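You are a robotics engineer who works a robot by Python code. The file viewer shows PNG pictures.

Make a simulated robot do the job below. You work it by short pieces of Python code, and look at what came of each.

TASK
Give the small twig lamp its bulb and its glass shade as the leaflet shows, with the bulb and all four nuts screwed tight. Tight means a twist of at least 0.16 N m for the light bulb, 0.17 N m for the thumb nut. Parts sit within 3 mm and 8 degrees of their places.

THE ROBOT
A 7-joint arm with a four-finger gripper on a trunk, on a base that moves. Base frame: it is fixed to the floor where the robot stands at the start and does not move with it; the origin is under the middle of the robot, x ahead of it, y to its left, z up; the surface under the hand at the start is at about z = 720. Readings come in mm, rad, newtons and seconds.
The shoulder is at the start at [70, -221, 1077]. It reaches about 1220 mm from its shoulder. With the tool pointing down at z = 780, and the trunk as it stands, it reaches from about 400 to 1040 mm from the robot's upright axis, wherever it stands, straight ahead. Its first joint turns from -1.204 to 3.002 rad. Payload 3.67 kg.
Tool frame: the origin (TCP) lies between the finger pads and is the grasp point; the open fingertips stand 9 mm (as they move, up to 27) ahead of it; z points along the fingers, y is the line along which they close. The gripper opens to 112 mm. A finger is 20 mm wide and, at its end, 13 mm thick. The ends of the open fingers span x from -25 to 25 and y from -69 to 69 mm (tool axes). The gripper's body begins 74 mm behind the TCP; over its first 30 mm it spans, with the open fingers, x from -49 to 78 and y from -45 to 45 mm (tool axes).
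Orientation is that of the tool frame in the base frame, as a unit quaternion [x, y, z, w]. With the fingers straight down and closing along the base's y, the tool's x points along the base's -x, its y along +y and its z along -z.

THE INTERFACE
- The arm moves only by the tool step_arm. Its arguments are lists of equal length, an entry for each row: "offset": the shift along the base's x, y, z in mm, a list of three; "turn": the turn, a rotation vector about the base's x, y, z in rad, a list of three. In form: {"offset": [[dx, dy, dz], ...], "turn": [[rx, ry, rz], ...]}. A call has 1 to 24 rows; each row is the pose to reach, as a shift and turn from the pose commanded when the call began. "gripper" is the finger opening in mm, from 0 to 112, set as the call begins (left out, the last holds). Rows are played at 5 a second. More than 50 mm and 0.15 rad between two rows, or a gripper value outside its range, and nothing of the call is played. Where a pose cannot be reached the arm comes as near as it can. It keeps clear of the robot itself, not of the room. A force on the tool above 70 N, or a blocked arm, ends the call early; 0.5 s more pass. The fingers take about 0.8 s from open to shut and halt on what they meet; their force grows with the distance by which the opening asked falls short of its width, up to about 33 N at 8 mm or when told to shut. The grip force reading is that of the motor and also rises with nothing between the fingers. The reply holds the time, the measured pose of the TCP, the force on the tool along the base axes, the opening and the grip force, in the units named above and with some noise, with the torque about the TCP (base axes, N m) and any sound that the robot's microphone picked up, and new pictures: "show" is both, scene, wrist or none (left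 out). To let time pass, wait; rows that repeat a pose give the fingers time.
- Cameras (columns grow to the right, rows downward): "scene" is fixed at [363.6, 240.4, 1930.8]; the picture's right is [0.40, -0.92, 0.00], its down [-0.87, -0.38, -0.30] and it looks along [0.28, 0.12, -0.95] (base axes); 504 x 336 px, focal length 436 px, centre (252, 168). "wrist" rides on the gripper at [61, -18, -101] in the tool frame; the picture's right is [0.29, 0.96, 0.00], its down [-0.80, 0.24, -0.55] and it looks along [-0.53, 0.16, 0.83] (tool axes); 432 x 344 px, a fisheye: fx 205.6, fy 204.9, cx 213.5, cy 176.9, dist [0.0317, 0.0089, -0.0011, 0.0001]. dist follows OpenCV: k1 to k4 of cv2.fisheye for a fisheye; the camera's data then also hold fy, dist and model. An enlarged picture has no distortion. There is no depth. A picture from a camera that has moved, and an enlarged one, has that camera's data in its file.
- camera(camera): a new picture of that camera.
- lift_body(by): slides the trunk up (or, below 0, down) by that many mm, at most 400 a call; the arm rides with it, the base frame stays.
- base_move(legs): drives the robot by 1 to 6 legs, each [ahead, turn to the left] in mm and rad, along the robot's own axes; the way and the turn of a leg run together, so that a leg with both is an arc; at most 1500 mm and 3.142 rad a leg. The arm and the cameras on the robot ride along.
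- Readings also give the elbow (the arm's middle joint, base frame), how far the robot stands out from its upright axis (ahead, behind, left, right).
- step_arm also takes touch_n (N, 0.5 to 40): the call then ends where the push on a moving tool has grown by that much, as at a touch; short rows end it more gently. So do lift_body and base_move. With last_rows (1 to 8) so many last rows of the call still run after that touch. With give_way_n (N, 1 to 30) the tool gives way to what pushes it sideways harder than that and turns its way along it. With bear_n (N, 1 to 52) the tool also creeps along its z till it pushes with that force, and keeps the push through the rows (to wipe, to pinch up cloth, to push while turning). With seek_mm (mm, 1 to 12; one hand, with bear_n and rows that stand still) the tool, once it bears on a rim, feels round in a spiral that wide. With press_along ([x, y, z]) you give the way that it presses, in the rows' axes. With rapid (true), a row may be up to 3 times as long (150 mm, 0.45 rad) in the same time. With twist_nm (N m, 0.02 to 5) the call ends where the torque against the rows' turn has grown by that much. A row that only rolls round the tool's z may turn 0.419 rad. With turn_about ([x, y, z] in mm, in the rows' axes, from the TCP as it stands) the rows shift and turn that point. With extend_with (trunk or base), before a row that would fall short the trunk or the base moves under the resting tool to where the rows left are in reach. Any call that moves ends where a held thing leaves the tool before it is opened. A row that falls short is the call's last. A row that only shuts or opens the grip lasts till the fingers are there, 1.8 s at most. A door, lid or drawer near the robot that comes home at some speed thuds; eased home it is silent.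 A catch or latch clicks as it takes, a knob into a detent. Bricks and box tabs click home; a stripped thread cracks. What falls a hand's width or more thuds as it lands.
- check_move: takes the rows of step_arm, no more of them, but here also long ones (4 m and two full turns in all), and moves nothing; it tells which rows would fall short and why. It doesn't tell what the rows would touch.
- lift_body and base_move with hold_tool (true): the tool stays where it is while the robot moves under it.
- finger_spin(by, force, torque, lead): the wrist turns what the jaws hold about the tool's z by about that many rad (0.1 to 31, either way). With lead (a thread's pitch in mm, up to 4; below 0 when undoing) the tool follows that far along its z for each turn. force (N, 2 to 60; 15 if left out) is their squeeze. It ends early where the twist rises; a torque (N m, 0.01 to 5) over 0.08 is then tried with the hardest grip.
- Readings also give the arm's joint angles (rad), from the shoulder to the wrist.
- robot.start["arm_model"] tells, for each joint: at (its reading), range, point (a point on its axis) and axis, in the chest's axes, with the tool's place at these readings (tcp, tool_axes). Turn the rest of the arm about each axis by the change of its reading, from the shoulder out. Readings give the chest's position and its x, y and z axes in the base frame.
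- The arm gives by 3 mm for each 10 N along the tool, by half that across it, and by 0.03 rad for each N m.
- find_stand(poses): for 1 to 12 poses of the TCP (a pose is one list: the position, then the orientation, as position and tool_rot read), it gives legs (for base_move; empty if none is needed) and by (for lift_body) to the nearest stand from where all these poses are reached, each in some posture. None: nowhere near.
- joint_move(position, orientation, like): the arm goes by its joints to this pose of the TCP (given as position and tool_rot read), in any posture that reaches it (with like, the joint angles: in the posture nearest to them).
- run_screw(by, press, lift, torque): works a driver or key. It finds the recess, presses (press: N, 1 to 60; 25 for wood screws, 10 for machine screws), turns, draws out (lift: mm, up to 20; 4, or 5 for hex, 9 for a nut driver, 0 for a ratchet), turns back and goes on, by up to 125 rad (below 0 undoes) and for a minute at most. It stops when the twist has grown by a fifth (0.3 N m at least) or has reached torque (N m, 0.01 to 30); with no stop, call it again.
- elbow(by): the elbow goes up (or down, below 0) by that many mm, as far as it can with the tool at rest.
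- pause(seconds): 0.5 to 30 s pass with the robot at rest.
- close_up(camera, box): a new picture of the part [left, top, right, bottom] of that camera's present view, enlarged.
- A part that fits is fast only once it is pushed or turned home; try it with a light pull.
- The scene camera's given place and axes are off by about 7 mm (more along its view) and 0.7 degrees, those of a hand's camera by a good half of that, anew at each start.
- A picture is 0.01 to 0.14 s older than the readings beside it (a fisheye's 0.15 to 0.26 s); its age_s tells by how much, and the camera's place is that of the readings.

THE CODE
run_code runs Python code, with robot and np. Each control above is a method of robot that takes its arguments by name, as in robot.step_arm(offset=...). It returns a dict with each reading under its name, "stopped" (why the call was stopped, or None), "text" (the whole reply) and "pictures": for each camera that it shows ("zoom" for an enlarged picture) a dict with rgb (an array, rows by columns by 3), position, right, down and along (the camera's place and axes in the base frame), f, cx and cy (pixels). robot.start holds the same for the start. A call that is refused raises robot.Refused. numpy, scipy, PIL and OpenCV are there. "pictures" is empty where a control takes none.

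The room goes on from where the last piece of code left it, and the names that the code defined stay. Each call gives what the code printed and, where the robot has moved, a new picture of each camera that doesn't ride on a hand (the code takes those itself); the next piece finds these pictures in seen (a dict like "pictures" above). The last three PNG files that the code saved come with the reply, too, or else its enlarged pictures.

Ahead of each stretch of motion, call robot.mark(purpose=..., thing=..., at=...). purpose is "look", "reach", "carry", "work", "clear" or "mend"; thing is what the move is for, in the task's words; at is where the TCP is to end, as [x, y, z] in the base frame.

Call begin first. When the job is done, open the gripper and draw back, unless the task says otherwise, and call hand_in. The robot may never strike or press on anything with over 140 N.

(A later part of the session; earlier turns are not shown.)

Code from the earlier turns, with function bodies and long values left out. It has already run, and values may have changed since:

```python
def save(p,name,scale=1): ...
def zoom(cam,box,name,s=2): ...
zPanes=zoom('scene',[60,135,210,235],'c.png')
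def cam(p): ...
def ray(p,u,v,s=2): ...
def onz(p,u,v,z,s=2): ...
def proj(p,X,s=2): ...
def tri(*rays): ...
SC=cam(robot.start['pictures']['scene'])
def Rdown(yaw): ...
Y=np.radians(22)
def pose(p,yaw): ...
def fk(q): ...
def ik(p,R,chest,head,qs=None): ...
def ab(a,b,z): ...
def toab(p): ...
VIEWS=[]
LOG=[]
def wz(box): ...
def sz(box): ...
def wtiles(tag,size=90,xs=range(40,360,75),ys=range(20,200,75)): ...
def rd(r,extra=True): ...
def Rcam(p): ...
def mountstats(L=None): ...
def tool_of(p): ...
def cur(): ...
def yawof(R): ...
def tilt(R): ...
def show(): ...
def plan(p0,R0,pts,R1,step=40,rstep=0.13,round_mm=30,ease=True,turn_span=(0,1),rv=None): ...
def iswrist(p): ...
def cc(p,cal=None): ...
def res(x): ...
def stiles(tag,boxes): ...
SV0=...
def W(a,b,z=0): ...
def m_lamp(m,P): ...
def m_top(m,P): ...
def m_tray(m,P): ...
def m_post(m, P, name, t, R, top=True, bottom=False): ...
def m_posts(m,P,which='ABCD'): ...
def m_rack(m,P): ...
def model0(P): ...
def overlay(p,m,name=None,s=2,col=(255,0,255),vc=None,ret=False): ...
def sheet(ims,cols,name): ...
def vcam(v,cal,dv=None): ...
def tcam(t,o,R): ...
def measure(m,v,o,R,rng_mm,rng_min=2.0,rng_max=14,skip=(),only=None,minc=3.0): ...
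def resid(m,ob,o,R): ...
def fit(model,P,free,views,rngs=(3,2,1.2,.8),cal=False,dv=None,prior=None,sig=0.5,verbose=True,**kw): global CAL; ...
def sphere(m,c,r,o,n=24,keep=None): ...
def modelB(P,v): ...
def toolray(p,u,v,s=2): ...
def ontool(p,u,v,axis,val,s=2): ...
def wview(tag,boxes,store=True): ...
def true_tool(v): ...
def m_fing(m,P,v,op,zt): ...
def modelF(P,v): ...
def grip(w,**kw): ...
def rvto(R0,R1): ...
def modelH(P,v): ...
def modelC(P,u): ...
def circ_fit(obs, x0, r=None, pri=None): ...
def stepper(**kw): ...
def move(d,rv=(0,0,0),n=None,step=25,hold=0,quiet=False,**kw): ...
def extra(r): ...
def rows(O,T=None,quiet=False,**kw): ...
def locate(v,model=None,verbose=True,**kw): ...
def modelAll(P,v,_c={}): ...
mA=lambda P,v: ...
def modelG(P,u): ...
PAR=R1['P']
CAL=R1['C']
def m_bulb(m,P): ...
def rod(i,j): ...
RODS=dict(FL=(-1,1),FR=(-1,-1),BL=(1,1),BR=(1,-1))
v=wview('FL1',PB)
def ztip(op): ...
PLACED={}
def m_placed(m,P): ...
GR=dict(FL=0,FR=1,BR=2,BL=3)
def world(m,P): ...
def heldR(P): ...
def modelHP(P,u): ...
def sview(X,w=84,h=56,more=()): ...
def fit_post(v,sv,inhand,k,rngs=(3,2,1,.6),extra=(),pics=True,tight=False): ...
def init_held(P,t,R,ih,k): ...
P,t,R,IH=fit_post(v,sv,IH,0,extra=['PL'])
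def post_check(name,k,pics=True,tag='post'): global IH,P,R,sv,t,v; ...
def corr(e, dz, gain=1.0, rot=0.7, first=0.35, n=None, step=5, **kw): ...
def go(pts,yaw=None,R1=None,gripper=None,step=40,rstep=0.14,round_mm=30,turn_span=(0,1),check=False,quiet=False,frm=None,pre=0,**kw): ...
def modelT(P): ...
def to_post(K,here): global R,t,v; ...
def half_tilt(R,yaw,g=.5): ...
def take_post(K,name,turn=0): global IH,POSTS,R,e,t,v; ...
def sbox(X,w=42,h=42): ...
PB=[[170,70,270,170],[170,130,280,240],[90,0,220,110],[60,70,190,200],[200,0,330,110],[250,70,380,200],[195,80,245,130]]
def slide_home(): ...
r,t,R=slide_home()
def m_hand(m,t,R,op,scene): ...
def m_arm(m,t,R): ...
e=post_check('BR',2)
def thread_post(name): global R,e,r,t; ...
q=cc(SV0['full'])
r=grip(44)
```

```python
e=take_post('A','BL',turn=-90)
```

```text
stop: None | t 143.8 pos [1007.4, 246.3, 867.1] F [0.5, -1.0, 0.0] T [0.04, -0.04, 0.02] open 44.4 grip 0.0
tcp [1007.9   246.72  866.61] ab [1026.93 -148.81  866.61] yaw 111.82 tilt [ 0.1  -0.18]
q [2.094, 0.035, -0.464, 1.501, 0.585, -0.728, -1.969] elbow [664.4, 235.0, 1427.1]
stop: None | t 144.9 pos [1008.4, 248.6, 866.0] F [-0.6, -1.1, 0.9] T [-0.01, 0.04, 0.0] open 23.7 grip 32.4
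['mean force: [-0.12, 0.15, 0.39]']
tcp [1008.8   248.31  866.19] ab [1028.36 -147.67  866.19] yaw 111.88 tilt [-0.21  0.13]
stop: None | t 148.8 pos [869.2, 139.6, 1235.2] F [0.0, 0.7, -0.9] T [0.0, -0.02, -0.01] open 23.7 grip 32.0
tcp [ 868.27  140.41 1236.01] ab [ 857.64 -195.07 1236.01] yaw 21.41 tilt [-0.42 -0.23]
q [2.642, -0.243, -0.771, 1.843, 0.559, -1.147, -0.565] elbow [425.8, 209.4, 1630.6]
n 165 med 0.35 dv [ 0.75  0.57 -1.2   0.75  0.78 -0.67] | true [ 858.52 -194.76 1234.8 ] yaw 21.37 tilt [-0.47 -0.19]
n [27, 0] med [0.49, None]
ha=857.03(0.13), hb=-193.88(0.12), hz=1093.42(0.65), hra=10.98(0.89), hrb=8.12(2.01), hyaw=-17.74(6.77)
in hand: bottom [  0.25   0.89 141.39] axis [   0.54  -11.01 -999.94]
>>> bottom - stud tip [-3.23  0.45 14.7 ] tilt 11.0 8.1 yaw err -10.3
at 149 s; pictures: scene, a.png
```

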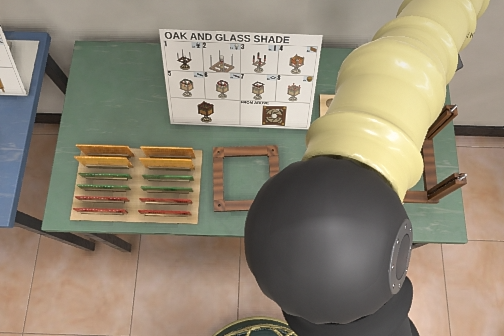

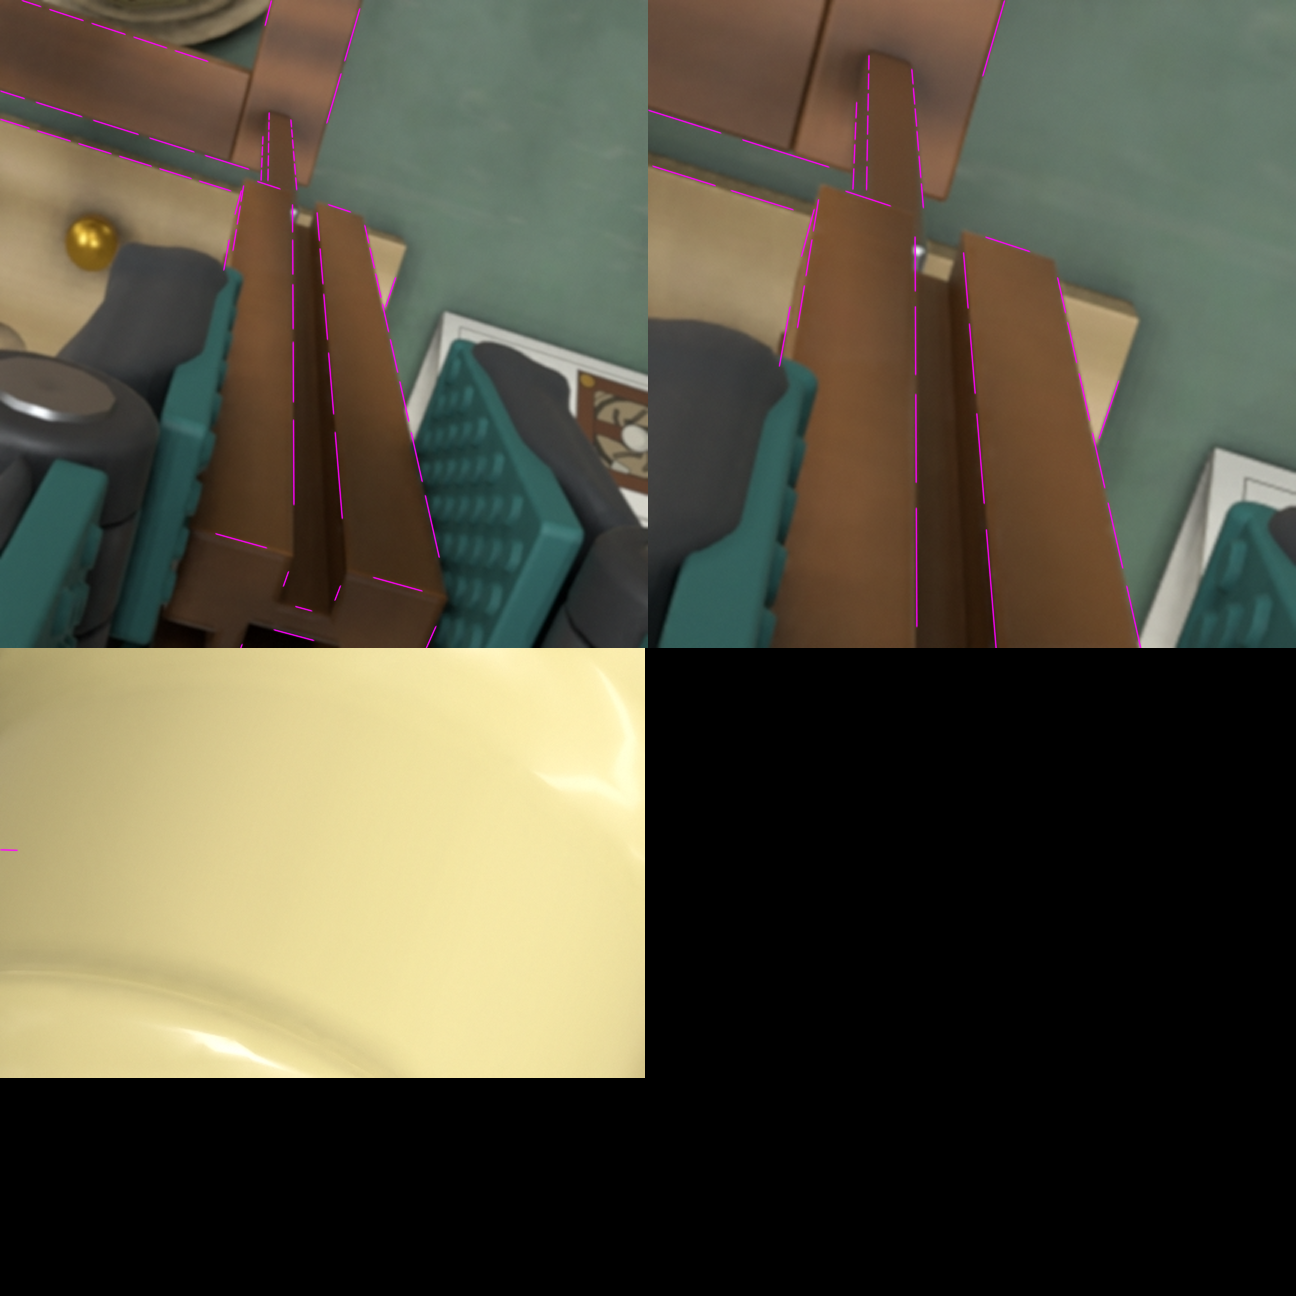

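```python
P['hyaw']=PAR['Lyaw']
r=corr(e,7-e[2],gain=.85,rot=.7,first=.7,n=3)
e=post_check('BL',3)
```

```text
stop: None | t 149.9 pos [870.2, 141.6, 1227.1] F [-0.3, -0.3, -0.6] T [-0.01, -0.01, 0.02] open 23.7 grip 32.3
tcp [ 870.26  143.24 1229.  ] ab [ 860.55 -193.19 1229.  ] yaw 21.41 tilt [ 0.31 -0.44]
n 162 med 0.4 dv [ 0.15 -0.31 -2.28  0.54  1.54  0.13] | true [ 860.44 -193.42 1226.67] yaw 21.41 tilt [ 0.23 -0.41]
n [27, 0] med [0.54, None]
ha=860.28(0.14), hb=-193.67(0.12), hz=1085.10(0.66), hra=2.52(0.92), hrb=-0.53(2.16), hyaw=-13.45(7.04)
in hand: bottom [  0.31   0.91 141.56] axis [  -0.53  -10.69 -999.94]
>>> bottom - stud tip [0.01 0.66 6.38] tilt 2.5 -0.5 yaw err -6.0
at 150 s; pictures: scene, a.png
```

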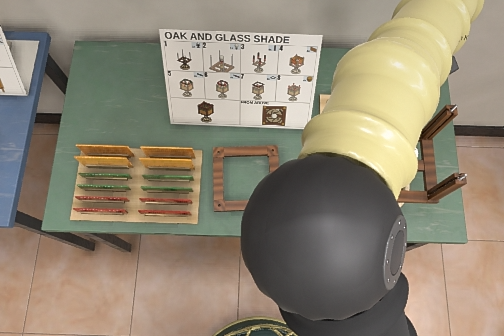

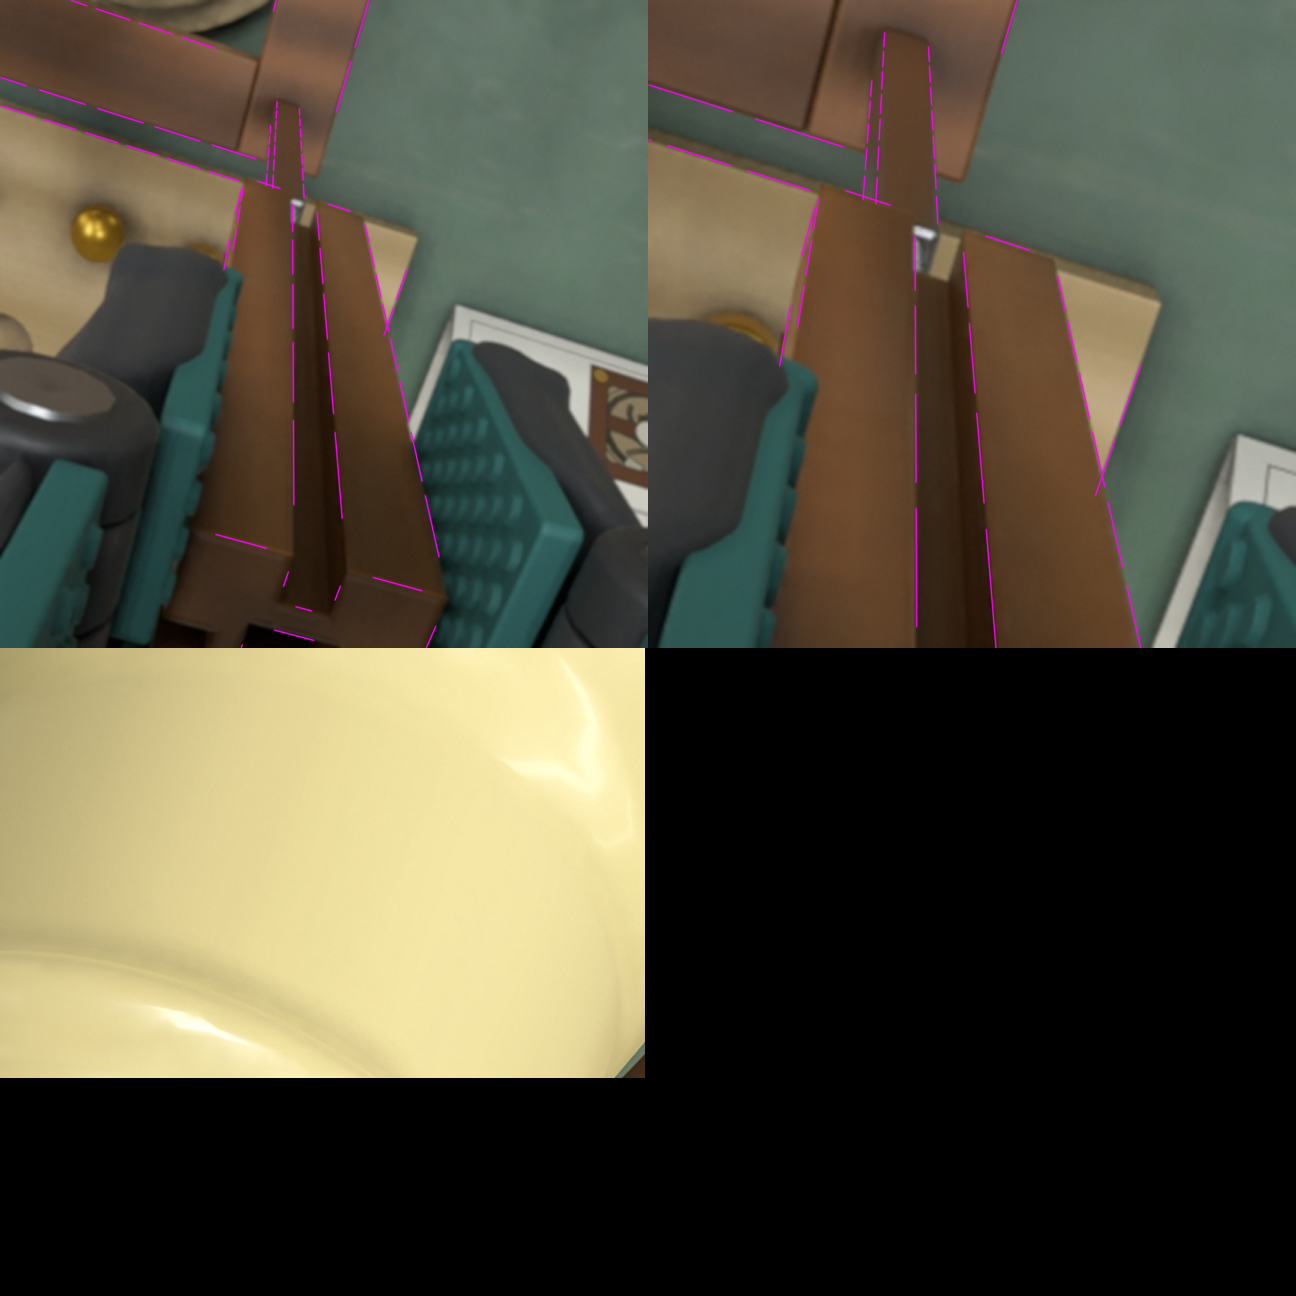

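```python
thread_post('BL')
```

```text
stop: None | t 151.8 pos [871.1, 142.1, 1202.8] F [0.3, 0.2, -0.5] T [0.01, 0.0, -0.01] open 23.7 grip 32.2
tcp [ 870.74  143.48 1203.36] ab [ 861.09 -193.15 1203.36] yaw 21.44 tilt [ 0.26 -0.44]
n 148 med 0.34 dv [ 0.08 -0.55 -0.83  0.93  1.01 -0.63] | true [ 860.91 -193.6  1202.52] yaw 21.4 tilt [ 0.2  -0.38]
n [26, 0] med [0.39, None]
ha=860.81(0.14), hb=-193.74(0.12), hz=1061.27(0.68), hra=3.78(0.94), hrb=-2.29(2.06), hyaw=-15.56(6.91)
in hand: bottom [  0.22   0.92 141.24] axis [   1.41  -11.3  -999.94]
>>> bottom - stud tip [  0.54   0.58 -17.45] tilt 3.8 -2.3 yaw err -8.1
stop: None | t 154.6 pos [870.5, 142.0, 1181.8] F [0.6, -0.8, -1.1] T [-0.12, -0.12, 0.02] open 23.7 grip 31.9
tcp [ 869.59  141.62 1182.64] ab [ 859.32 -194.45 1182.64] yaw 21.5 tilt [ 0.43 -0.68]
stop: stopped in row 22: the force on the tool changed by as much as was asked; the commanded pose now lies on the row's line, as far along as the tool got | t 161.1 pos [870.8, 140.7, 1046.2] F [1.0, -2.7, 1.0] T [-0.06, -0.04, 0.02] open 23.7 grip 32.2
["stopped in row 22: the force on the tool changed by as much as was asked; the commanded pose now lies on the row's line, as far along as the tool got"]
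tcp [ 869.28  142.56 1047.33] ab [ 859.39 -193.46 1047.33] yaw 21.43 tilt [ 0.16 -0.22]
q [2.487, -0.131, -0.628, 1.974, 0.668, -0.782, -0.634] [514.9, 215.6, 1588.3]
n 42 med 0.13 dv [ 0.48 -0.29 -0.31  0.33  0.4  -0.05] | true [ 859.7  -193.86 1047.  ] yaw 21.43 tilt [ 0.14 -0.2 ]
bottom above frame 2.1778375107660395
at 161 s; pictures: scene, a.png
```

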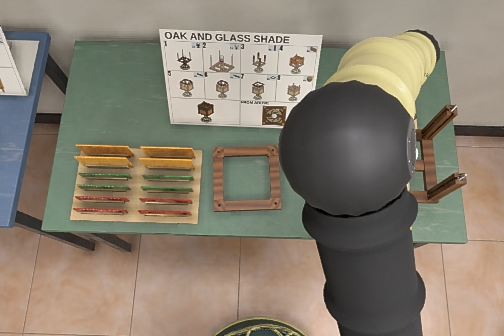

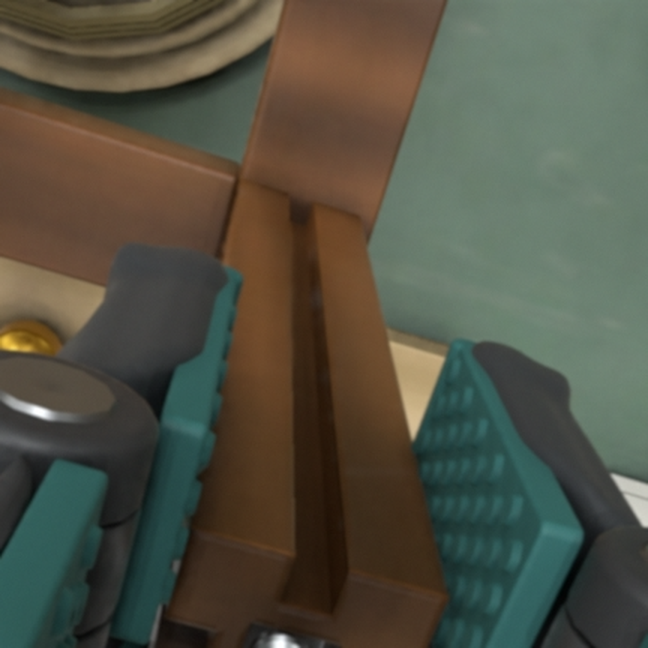

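```python
robot.mark(purpose='clear',thing='oak post',at=(rod(*RODS['BL'])+[0,0,1135]).tolist())
r=grip(44);PLACED['BL']=1
v=wview('BLrel',PB,store=False);t,R=locate(v,modelT,only=['lamp','tray','pp']);overlay(v['tiles'][0],modelT(PAR),'c.png',vc=tcam(v['tiles'][0],*vcam(v,CAL,v['dv'])))
PK={'a1L':((108,68),(456,77)),'a1R':((542,80),(891,90)),'a2L':((95,146),(446,156)),'a2R':((533,159),(884,169)),
'g1L':((125,259),(469,269)),'g1R':((551,272),(893,282)),'g2L':((113,337),(460,346)),'g2R':((542,349),(887,359)),
'r1L':((100,415),(449,425)),'r1R':((533,429),(881,439)),'r2L':((87,496),(441,505)),'r2R':((524,509),(876,519))}
q=cc(zPanes);PAR.update(Gl=72,Gt=2,Gz=724.,Ha=80,Hg=34,Hr=34)
for k,(A,B) in PK.items():
    z=PAR['Gz']+PAR['H'+k[0]];a,b=toab(onz(q,*A,z)),toab(onz(q,*B,z));c=(a+b)/2
    PAR.update({k+'a':c[0],k+'b':c[1],k+'y':-1000*(a[0]-b[0])/(a[1]-b[1]),k+'l':0.});print(k,c,np.linalg.norm(a-b).round(1),round(PAR[k+'y'],1))
def m_pane(m,P,name,t,R,H,nl=8):
    # origin: middle of the top edge; length along local y, thickness along x
    m.at(name,t,R);l=P['Gl'];h=P['Gt']
    m.box((0,0,-H/2),(h,l,H/2))
    for z in(0,-H):
        m.name=name+('T' if z==0 else 'B')
        for s in(-1,1): m.seg((s*h,-l,z),(s*h,l,z),nl,0,.02);m.seg((-h,s*l,z),(h,s*l,z),1,0,.2)
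    m.name=name+'U';m.uprights(h,l,-H,0,max(2,int(H/13)),trim=.06)
RACK=list(PK)
def m_panes(m,P):
    for k in RACK:
        H=P['H'+k[0]];R=Rz(Y+P[k+'y']/1000)@Rv([0,P[k+'l']/1000,0]);m_pane(m,P,'G'+k,W(P[k+'a'],P[k+'b'],P['Gz']+H),R,H)
    for k in PK:
        m.at('x',W(P[k+'a'],P[k+'b'],P['Gz']),Rz(Y+P['Kyaw']/1000));hh=12 if k[0]=='a' else 6
        for s in(-1,1): m.box((s*5,0,hh),(2.6,59,hh))
def m_rack(m,P):
    m.at('rack',W(P['Ka'],P['Kb'],P['Kz']),Rz(Y+P['Kyaw']/1000));m.rect(P['Kha'],P['Khb'],0,[8,12]);m.box((0,0,-3),(P['Kha'],P['Khb'],3))
def modelK(P):
    m=M();m_rack(m,P);m_panes(m,P);m_top(m,P);return m.done()
m=modelK(PAR)
sheet([overlay(SV0['tiles'][i],m,s=1.5,ret=True) for i in(6,7,9,10)],2,'a.png')
vv=VIEWS[1];T_=[x for x in vv['tiles'] if x['f']>750];print(len(T_))
sheet([overlay(x,m,s=1.5,ret=True,vc=tcam(x,*vcam(vv,CAL,vv['dv']))) for x in T_[:4]],2,'b.png')
```

```text
stop: None | t 161.8 pos [869.0, 142.6, 1046.6] F [-0.2, -0.1, 0.1] T [0.0, -0.03, 0.0] open 44.4 grip 0.0
['mean force: [0.37, -0.79, 0.2]']
tcp [ 870.37  143.19 1046.81] ab [ 860.63 -193.28 1046.81] yaw 21.45 tilt [ 0.16 -0.09]
n 83 med 0.38 dv [-0.53  0.26 -0.45 -0.82  0.91 -2.33] | true [ 860.17 -193.02 1046.28] yaw 21.32 tilt [ 0.11 -0.14]
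a1L [847.04 508.32 804.  ] 144.1 -2.9
a1R [845.96 328.5  804.  ] 144.3 -5.9
a2L [812.65 508.59 804.  ] 144.1 -5.6
a2R [811.43 328.89 804.  ] 143.9 -5.6
g1L [778.4  508.01 758.  ] 145.1 -6.0
g1R [777.04 328.81 758.  ] 144.1 -6.2
g2L [744.54 508.06 758.  ] 145.1 -2.6
g2R [743.47 329.16 758.  ] 144.1 -5.8
r1L [710.8  508.69 758.  ] 144.7 -5.3
r1R [709.18 329.39 758.  ] 144.1 -5.4
r2L [676.82 508.58 758.  ] 145.5 -1.9
r2R [675.48 329.41 758.  ] 144.5 -4.9
4
at 162 s; pictures: scene, c.png, a.png, b.png
```

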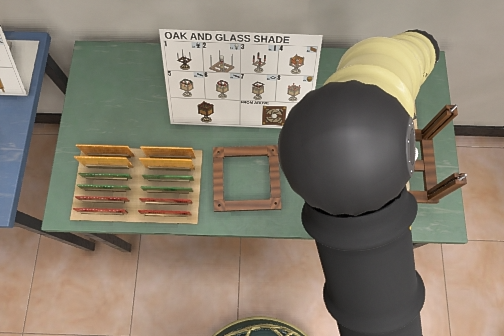

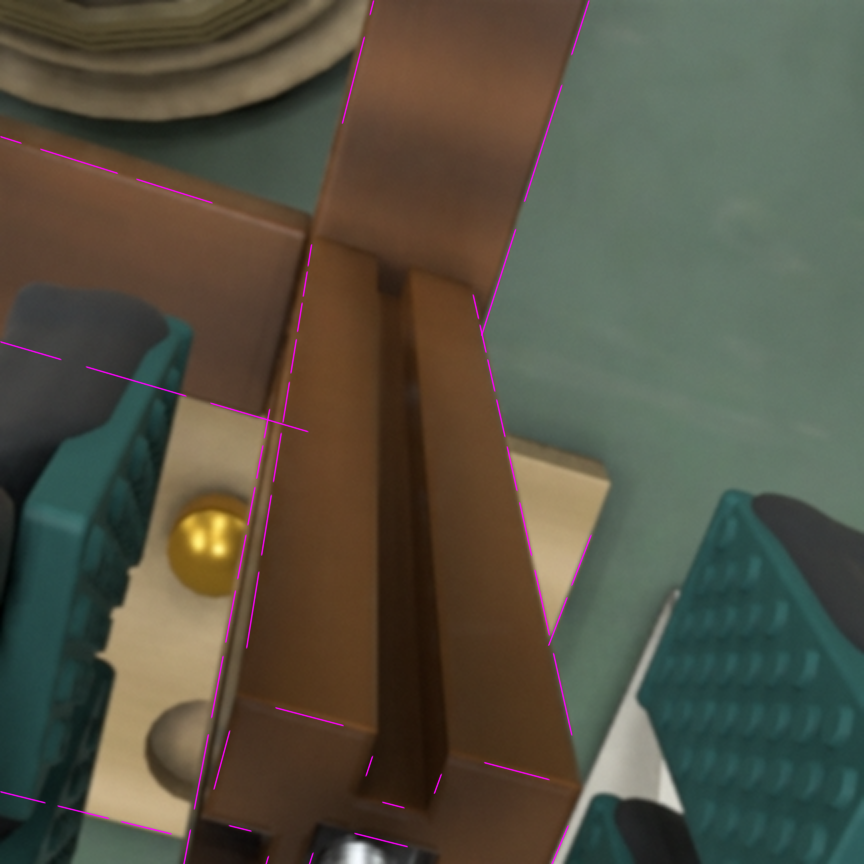

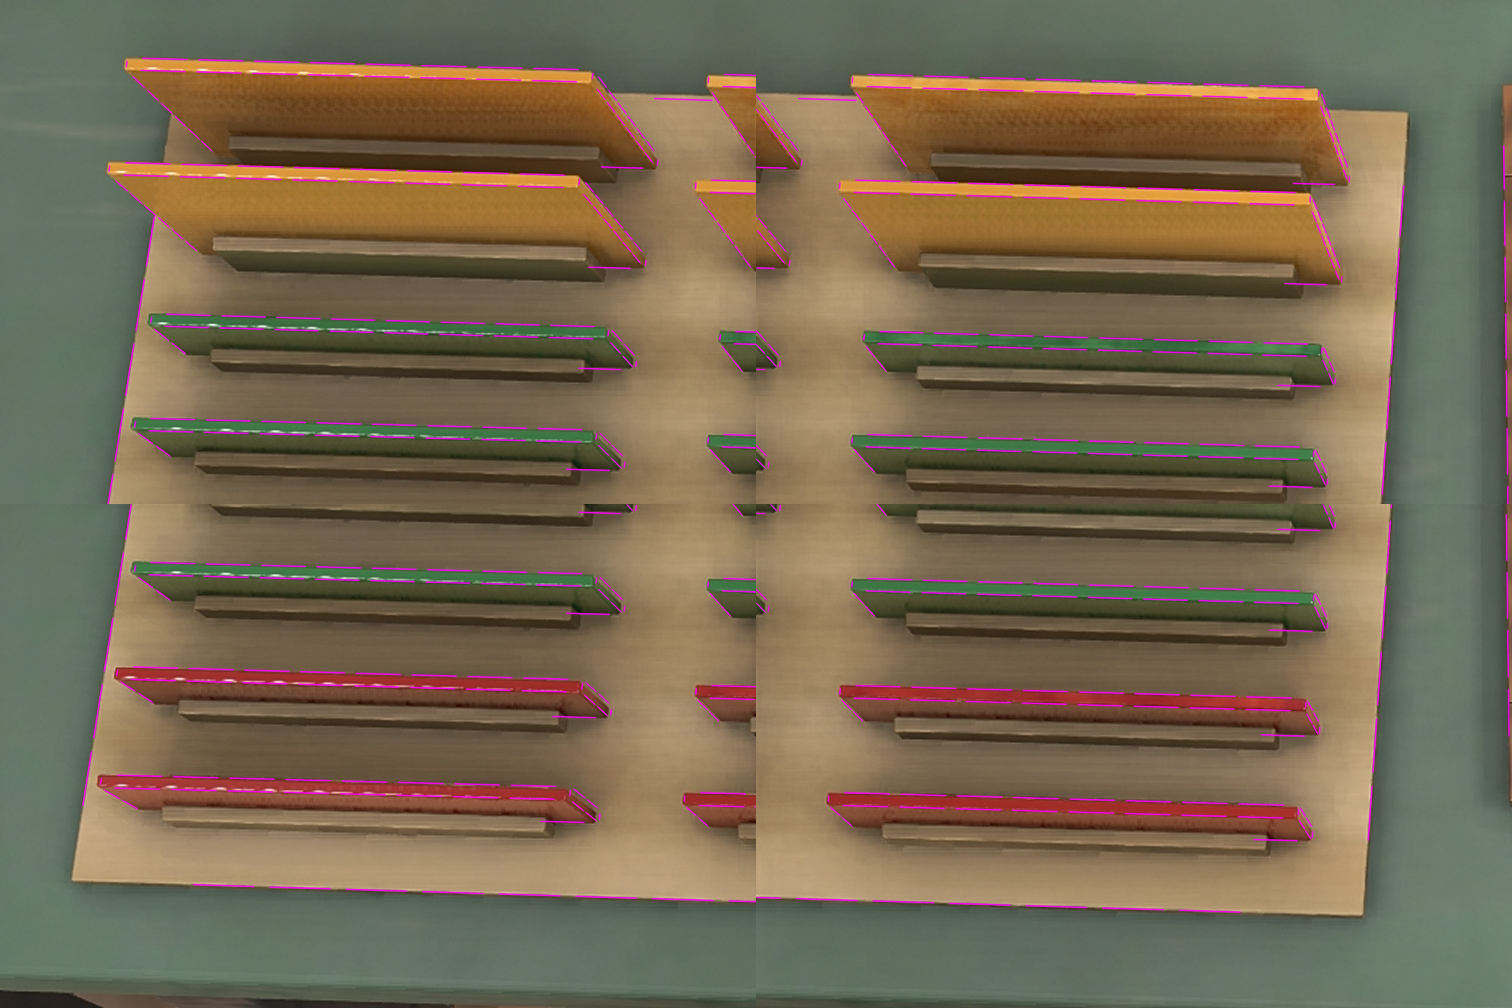

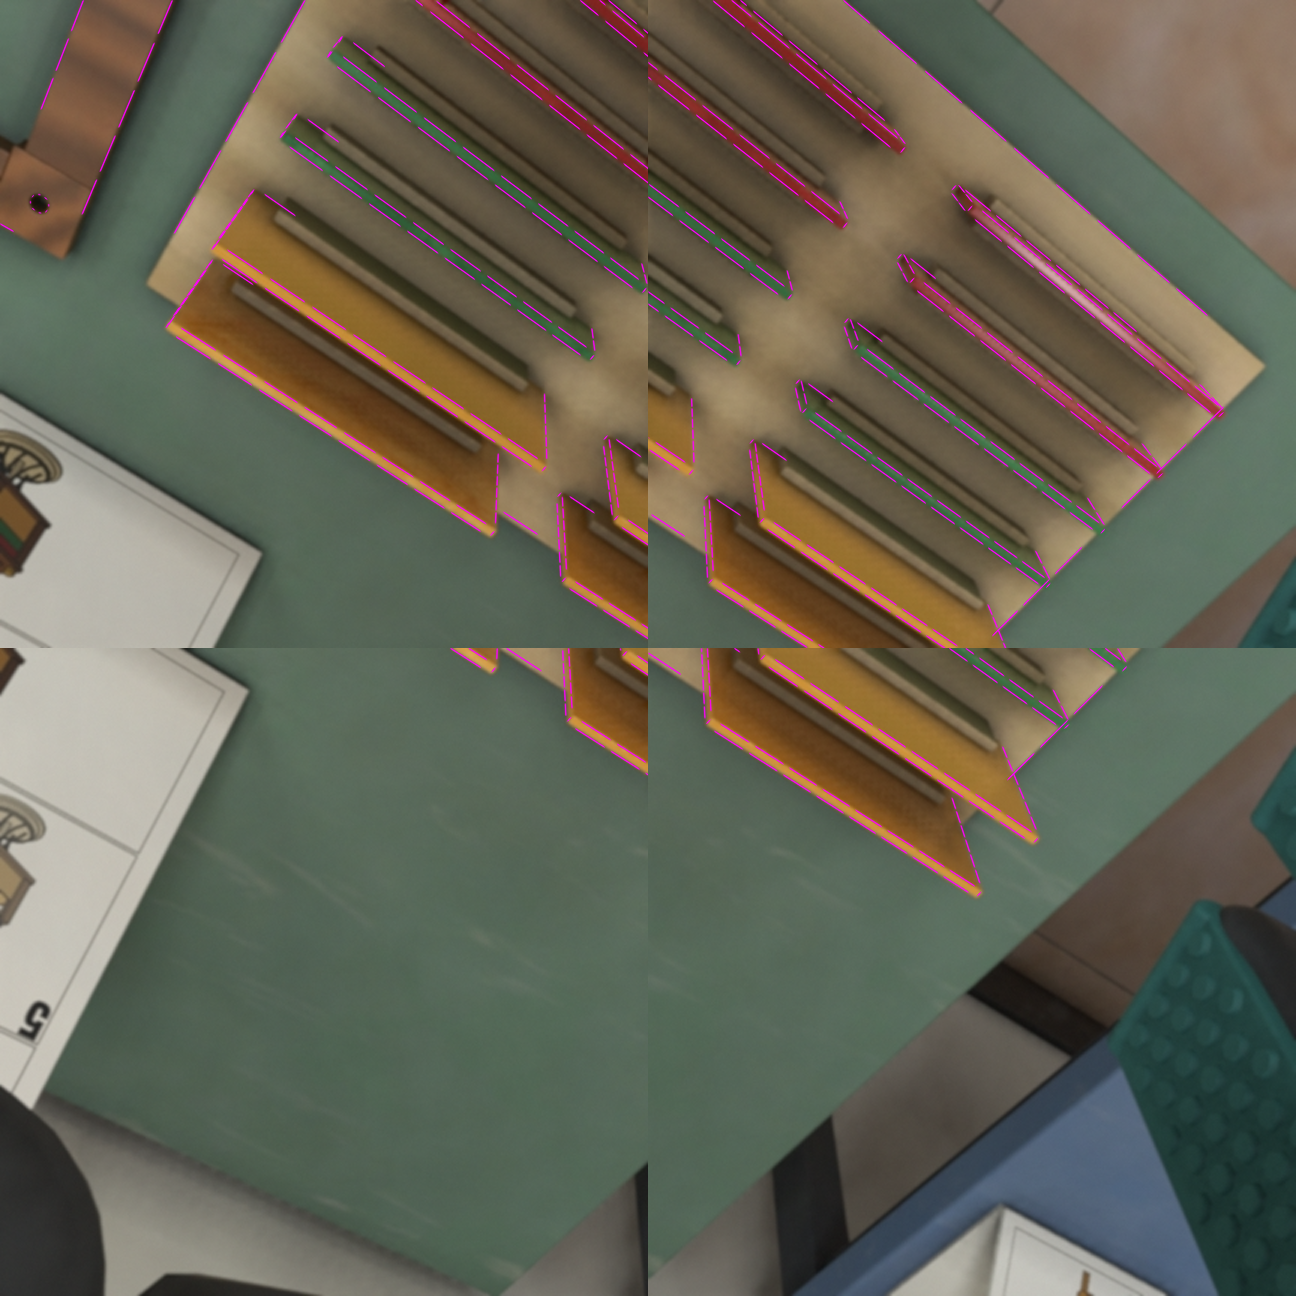

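```python
free=['Gl','Gt','Gz','Ha','Hg','Hr','Ka','Kb','Kha','Kz']+[k+s for k in PK for s in 'abyl']
PAR['Ka']=761.5;PAR['Kha']=110
pri={k+'l':(0,8) for k in PK}
RK=fit(modelK,PAR,free,[SV0,VIEWS[0],VIEWS[1],VIEWS[2]],rngs=(1.5,1,.7),prior=pri,only=['G','rack'])
PAR=RK['P']
```

```text
n [358, 338, 355, 240] med [0.17, 0.27, 0.26, 0.26]
Gl=71.97(0.06), Gt=1.86(0.02), Gz=724.13(0.29), Ha=80.65(0.38), Hg=33.41(0.38), Hr=33.32(0.39), Ka=761.16(0.14), Kb=419.26(0.14), Kha=109.92(0.13), Kz=722.99(0.34), a1La=846.57(0.14), a1Lb=508.46(0.20), a1Ly=-8.10(1.51), a1Ll=-0.97(4.08), a1Ra=845.32(0.13), a1Rb=328.56(0.11), a1Ry=-8.15(1.48), a1Rl=0.19(3.72), a2La=812.60(0.13), a2Lb=508.75(0.19), a2Ly=-7.33(1.43), a2Ll=-2.16(3.53), a2Ra=811.36(0.11), a2Rb=328.75(0.11), a2Ry=-6.46(1.42), a2Rl=-0.87(3.62), g1La=778.71(0.13), g1Lb=509.09(0.22), g1Ly=-7.63(1.83), g1Ll=-0.89(6.80), g1Ra=777.50(0.11), g1Rb=329.07(0.15), g1Ry=-7.08(1.77), g1Rl=2.56(6.88), g2La=744.72(0.12), g2Lb=509.38(0.24), g2Ly=-7.86(1.74), g2Ll=-1.98(6.52), g2Ra=743.51(0.10), g2Rb=329.36(0.16), g2Ry=-7.04(1.70), g2Rl=-5.93(6.34), r1La=710.74(0.11), r1Lb=509.69(0.25), r1Ly=-7.61(1.75), r1Ll=-1.19(6.70), r1Ra=709.47(0.09), r1Rb=329.56(0.18), r1Ry=-7.07(1.60), r1Rl=1.98(4.78), r2La=676.74(0.11), r2Lb=509.93(0.23), r2Ly=-6.78(1.84), r2Ll=-0.15(6.30), r2Ra=675.52(0.09), r2Rb=329.86(0.19), r2Ry=-7.95(1.77), r2Rl=-2.35(6.04)
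at 162 s; pictures: none, as the robot has not moved
```

```python
YK=22+np.degrees(-7.4e-3)
OFF=dict(a=14.,g=0.,r=0.);LAP=dict(a=21.,g=16.,r=16.)
def gpos(k): return W(PAR[k+'a'],PAR[k+'b'],PAR['Gz']+PAR['H'+k[0]]+27-LAP[k[0]])+Rz(Y-.0074)@np.array([0,OFF[k[0]],0])
KB=[[150,20,280,150],[60,20,190,150],[230,30,360,160],[80,120,210,250],[220,130,350,260],[180,0,260,80]]
def modelKh(P,u):
    m=M();m_rack(m,P);m_panes(m,P);m_top(m,P);t,R=true_tool(u);m_hand(m,t,R,LOG[-1][0]['opening'],False);return m.done()
def over_pane(k,here,z0=1150,pics=True):
    global t,R,v
    g=gpos(k);robot.mark(purpose='reach',thing='glass pane',at=g.tolist());h=toab(here);G=toab(g)
    go([W(h[0],h[1],z0),W(h[0]*.6+G[0]*.4,-90,z0),W(G[0],G[1]-25,G[2]+130),W(G[0],G[1],G[2]+LAP[k[0]]+14)],YK+90,round_mm=70,step=48,turn_span=(.12,.85),gripper=22)
    v=wview('k'+k,KB,store=False);t,R=locate(v,modelKh,rngs=(2.5,1.5,1,.7));print('grasp point - tcp',toab(g-t))
    if pics: sheet([overlay(x,modelKh(PAR,v),s=1.3,ret=True,vc=tcam(x,*vcam(v,CAL,v['dv']))) for x in v['tiles'][:3]]+[v['full']['rgb']],2,'a.png')
over_pane('a2R',t)
SLv=stiles('lamp4',[(350,95),(390,95),(345,155),(390,150)])
```

```text
stop: stopped in row 7: the held thing left the tool; the commanded pose is now the measured one | t 163.4 pos [803.9, 245.4, 1136.1] F [0.3, -0.4, 0.1] T [0.05, 0.02, 0.02] open 21.6 grip 0.0
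['stopped in row 7: the held thing left the tool; the commanded pose is now the measured one']
tcp [ 804.02  246.24 1137.19] ab [ 837.71  -72.88 1137.19] yaw 42.58 tilt [ 0.66 -0.44]
q [2.679, -0.248, -0.44, 1.977, 0.508, -0.88, -0.677] elbow [409.1, 209.4, 1635.8]
n 292 med 0.27 dv [-0.1   1.58 -2.66 -5.24 -3.55  1.05] | true [ 838.31  -71.95 1134.37] yaw 42.64 tilt [ 0.87 -0.74]
grasp point - tcp [ -26.84  414.7  -323.59]
at 163 s; pictures: scene, a.png
```

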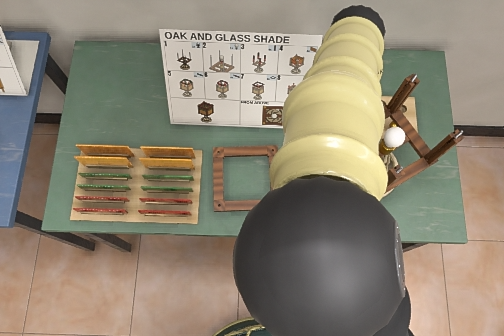

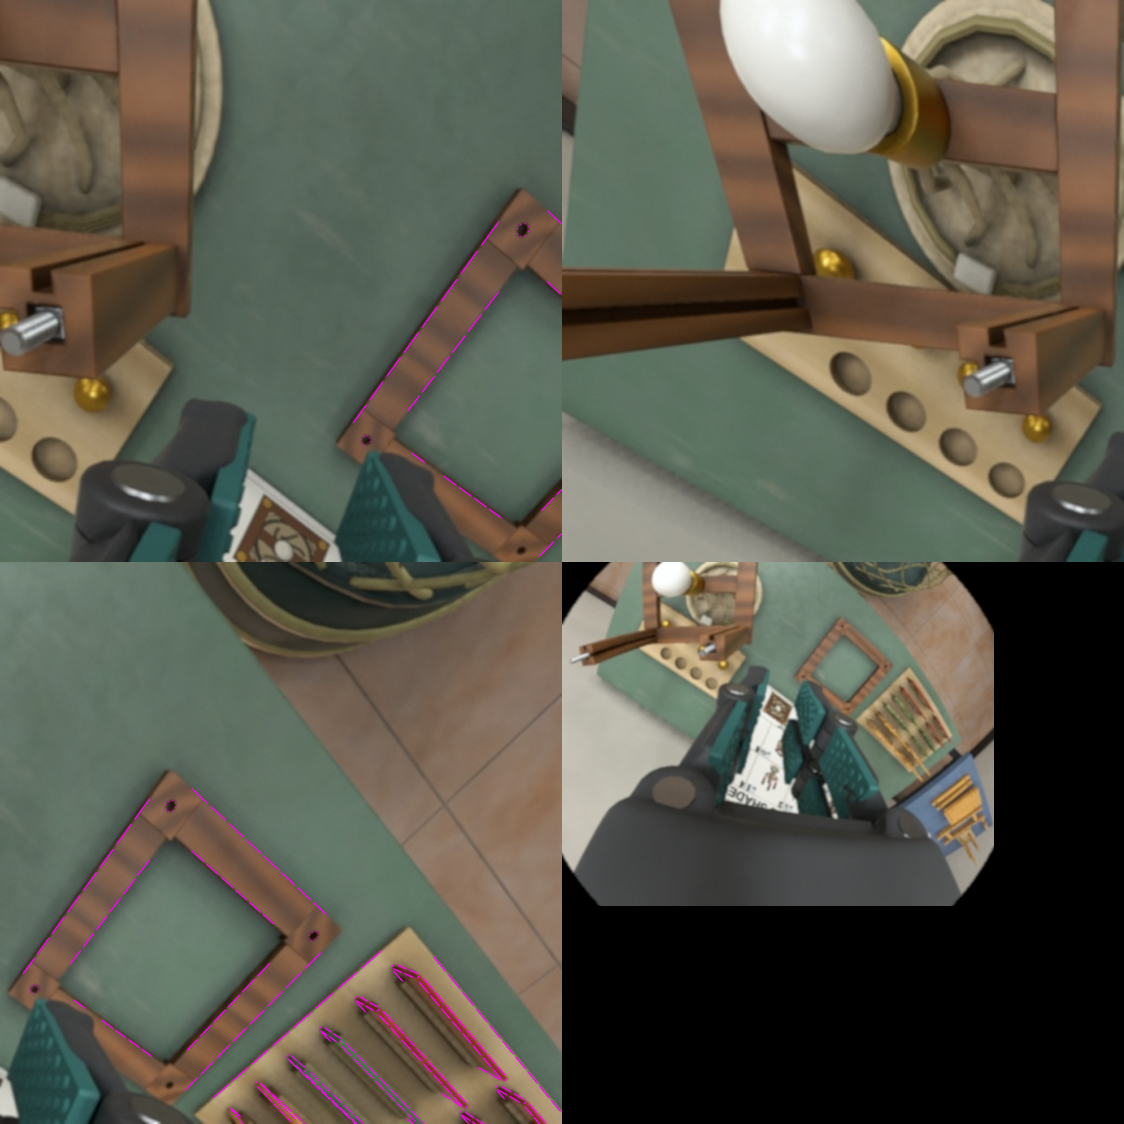

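```python
print(LOG[-1][0]['text'])
zoom('scene',[350,55,485,205],'a.png')
vm=wview('mishap',[[60,0,200,110],[0,20,130,130],[120,0,240,90],[110,50,190,130]],store=False);save(vm['full'],'b.png',2);sheet([x['rgb'] for x in vm['tiles']],2,'c.png')
```

```text
clock: 163.4
position: [803.9, 245.4, 1136.1]
tool_rot: [-0.362, 0.932, -0.006, 0.003]
ft_force: [0.3, -0.4, 0.1]
ft_torque: [0.05, 0.02, 0.02]
opening: 21.6
grasp_force: 0.0
joint angles: [2.679, -0.248, -0.44, 1.977, 0.508, -0.88, -0.677]
elbow: [409.1, 209.4, 1635.8]
joints allow a turn about the tool's z of: [0.0, -3.665]
trunk travel left (down, up): [-643.0, 197.0]
robot x, y, heading: [91.0, 78.1, 0.709]
stands out: [716.0, 280.0, 300.0, 405.0]
chest position: [91.5, 75.4, 1196.1]
chest axes: [[0.7557, 0.6549, 0.0012], [-0.6549, 0.7557, 0.002], [0.0004, -0.0023, 1.0]]
stopped in row 7: the held thing left the tool; the commanded pose is now the measured one
at 163 s; pictures: a.png, b.png, c.png
```

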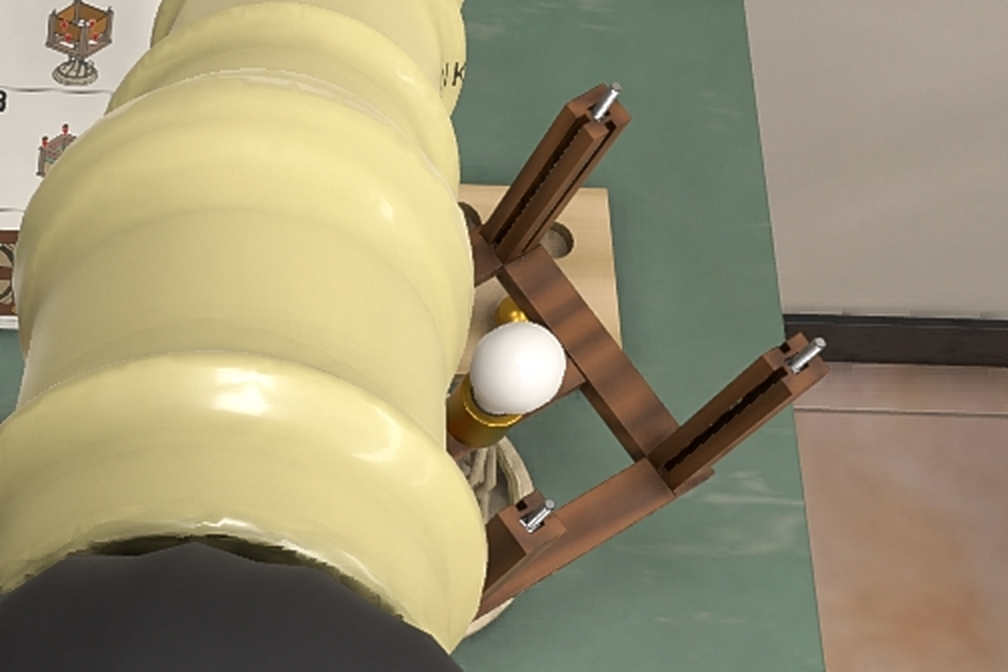

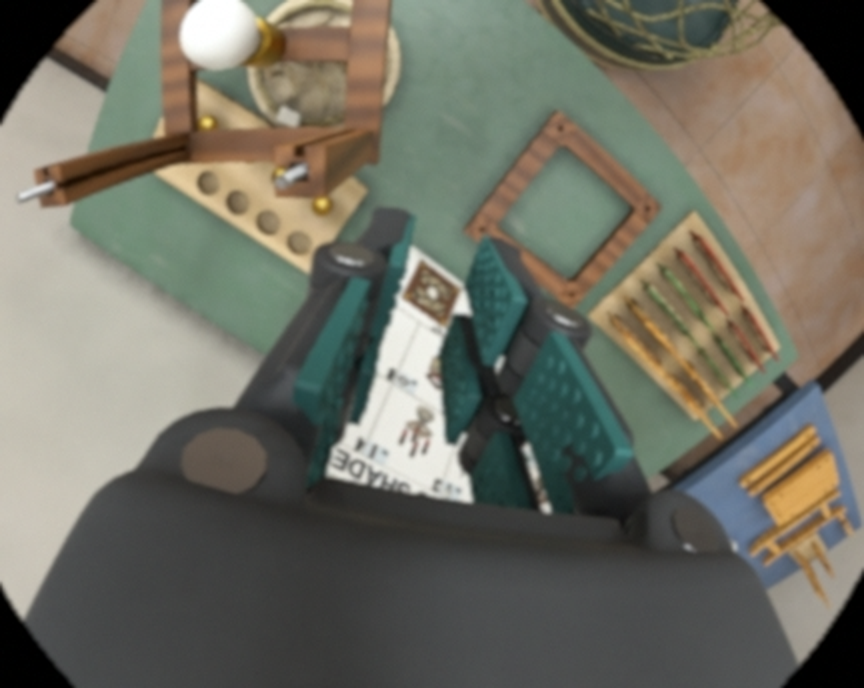

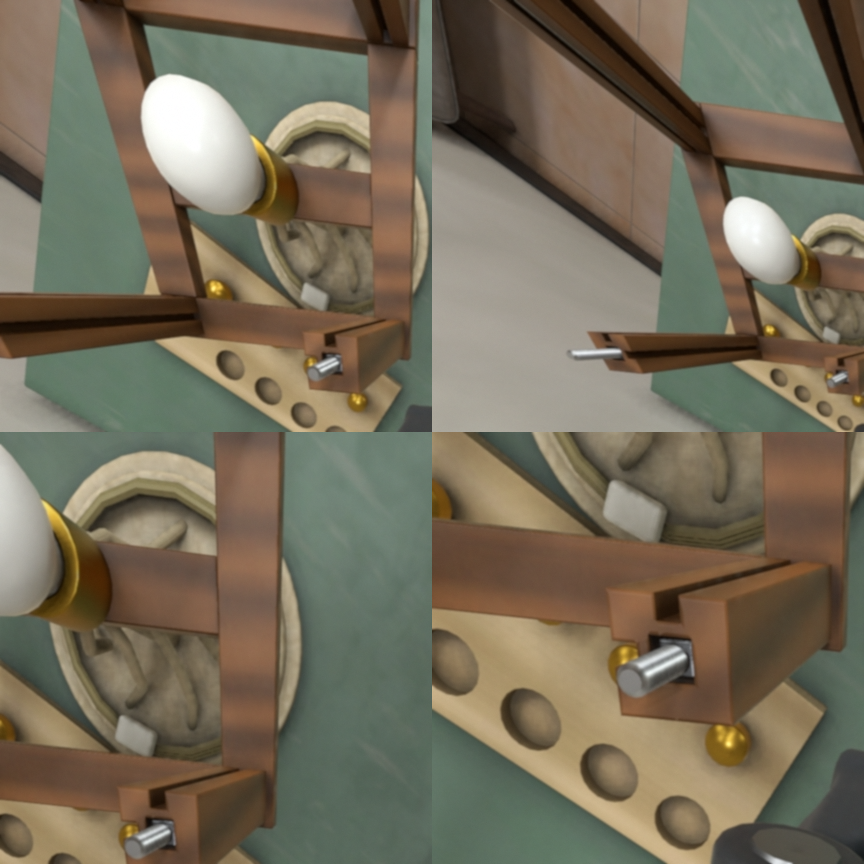

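```python
sm=sz([350,55,485,205]);q=cc(sm)
X=[toab(onz(q,u,v_,PAR['Ltip'])) for u,v_ in[(615,88),(822,342),(550,505)]];print(X)   # BR, FR, FL
c=(X[0]+X[2])/2;d=X[0]-X[1];yw=np.arctan2(d[1],d[0]);print(c,np.degrees(yw))
PAR0=dict(PAR)
PAR.update(La=c[0],Lb=c[1],Lyaw=1000*yw)
SM=stiles('m',[(385,65),(390,115),(385,150)])
def modelM(P,u):
    m=M();world(m,P);m_top(m,P);m_rack(m,P)
    t,R=true_tool(vm);m_hand(m,t,R,22,not iswrist(u['full']));return m.done()
def m_bulb(m,P): m.at('x',W(P['La'],P['Lb'],P['Uz']),np.eye(3));m.box((0,0,0),(22,22,22));m.box((0,0,-25),(15,15,15))
vm['tiles']+=v['tiles'];vm['dv']=v['dv']
RM=fit(modelM,PAR,['La','Lb','Lyaw','Lz','Ya','Yb','Yyaw'],[SM,vm],rngs=(3,2,1,.7),dv=(1.2,2.5),verbose=2)
sheet([overlay(x,RM['m'][0],s=1.3,ret=True) for x in SM['tiles']]+[overlay(x,RM['m'][1],s=1.3,ret=True,vc=tcam(x,*vcam(vm,CAL,RM['D'][1]))) for x in vm['tiles'][:3]],3,'a.png')
print({k:round(PAR0[k],2) for k in['La','Lb','Lyaw','Lz','Ya','Yb','Yyaw']})
```

```text
[array([ 931.21, -272.05, 1078.72]), array([ 796.59, -358.1 , 1078.72]), array([ 711.54, -221.5 , 1078.72])]
[ 821.38 -246.77 1078.72] 32.58634925545725
n [171, 268] med [0.35, 0.38]
La=821.99(0.07), Lb=-247.22(0.07), Lyaw=557.16(0.42), Lz=903.44(0.18), Ya=986.25(0.36), Yb=-257.02(0.22), Yyaw=-6.64(4.32)
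m [-0. -0. -0. -0.  0. -0.]
mishap [ -0.75   5.19  -0.06 -12.09  -5.65   1.6 ]
{'La': np.float64(779.69), 'Lb': np.float64(-273.71), 'Lyaw': np.float64(-7.46), 'Lz': np.float64(903.58), 'Ya': np.float64(986.24), 'Yb': np.float64(-257.15), 'Yyaw': np.float64(-7.26)}
at 163 s; pictures: a.png
```

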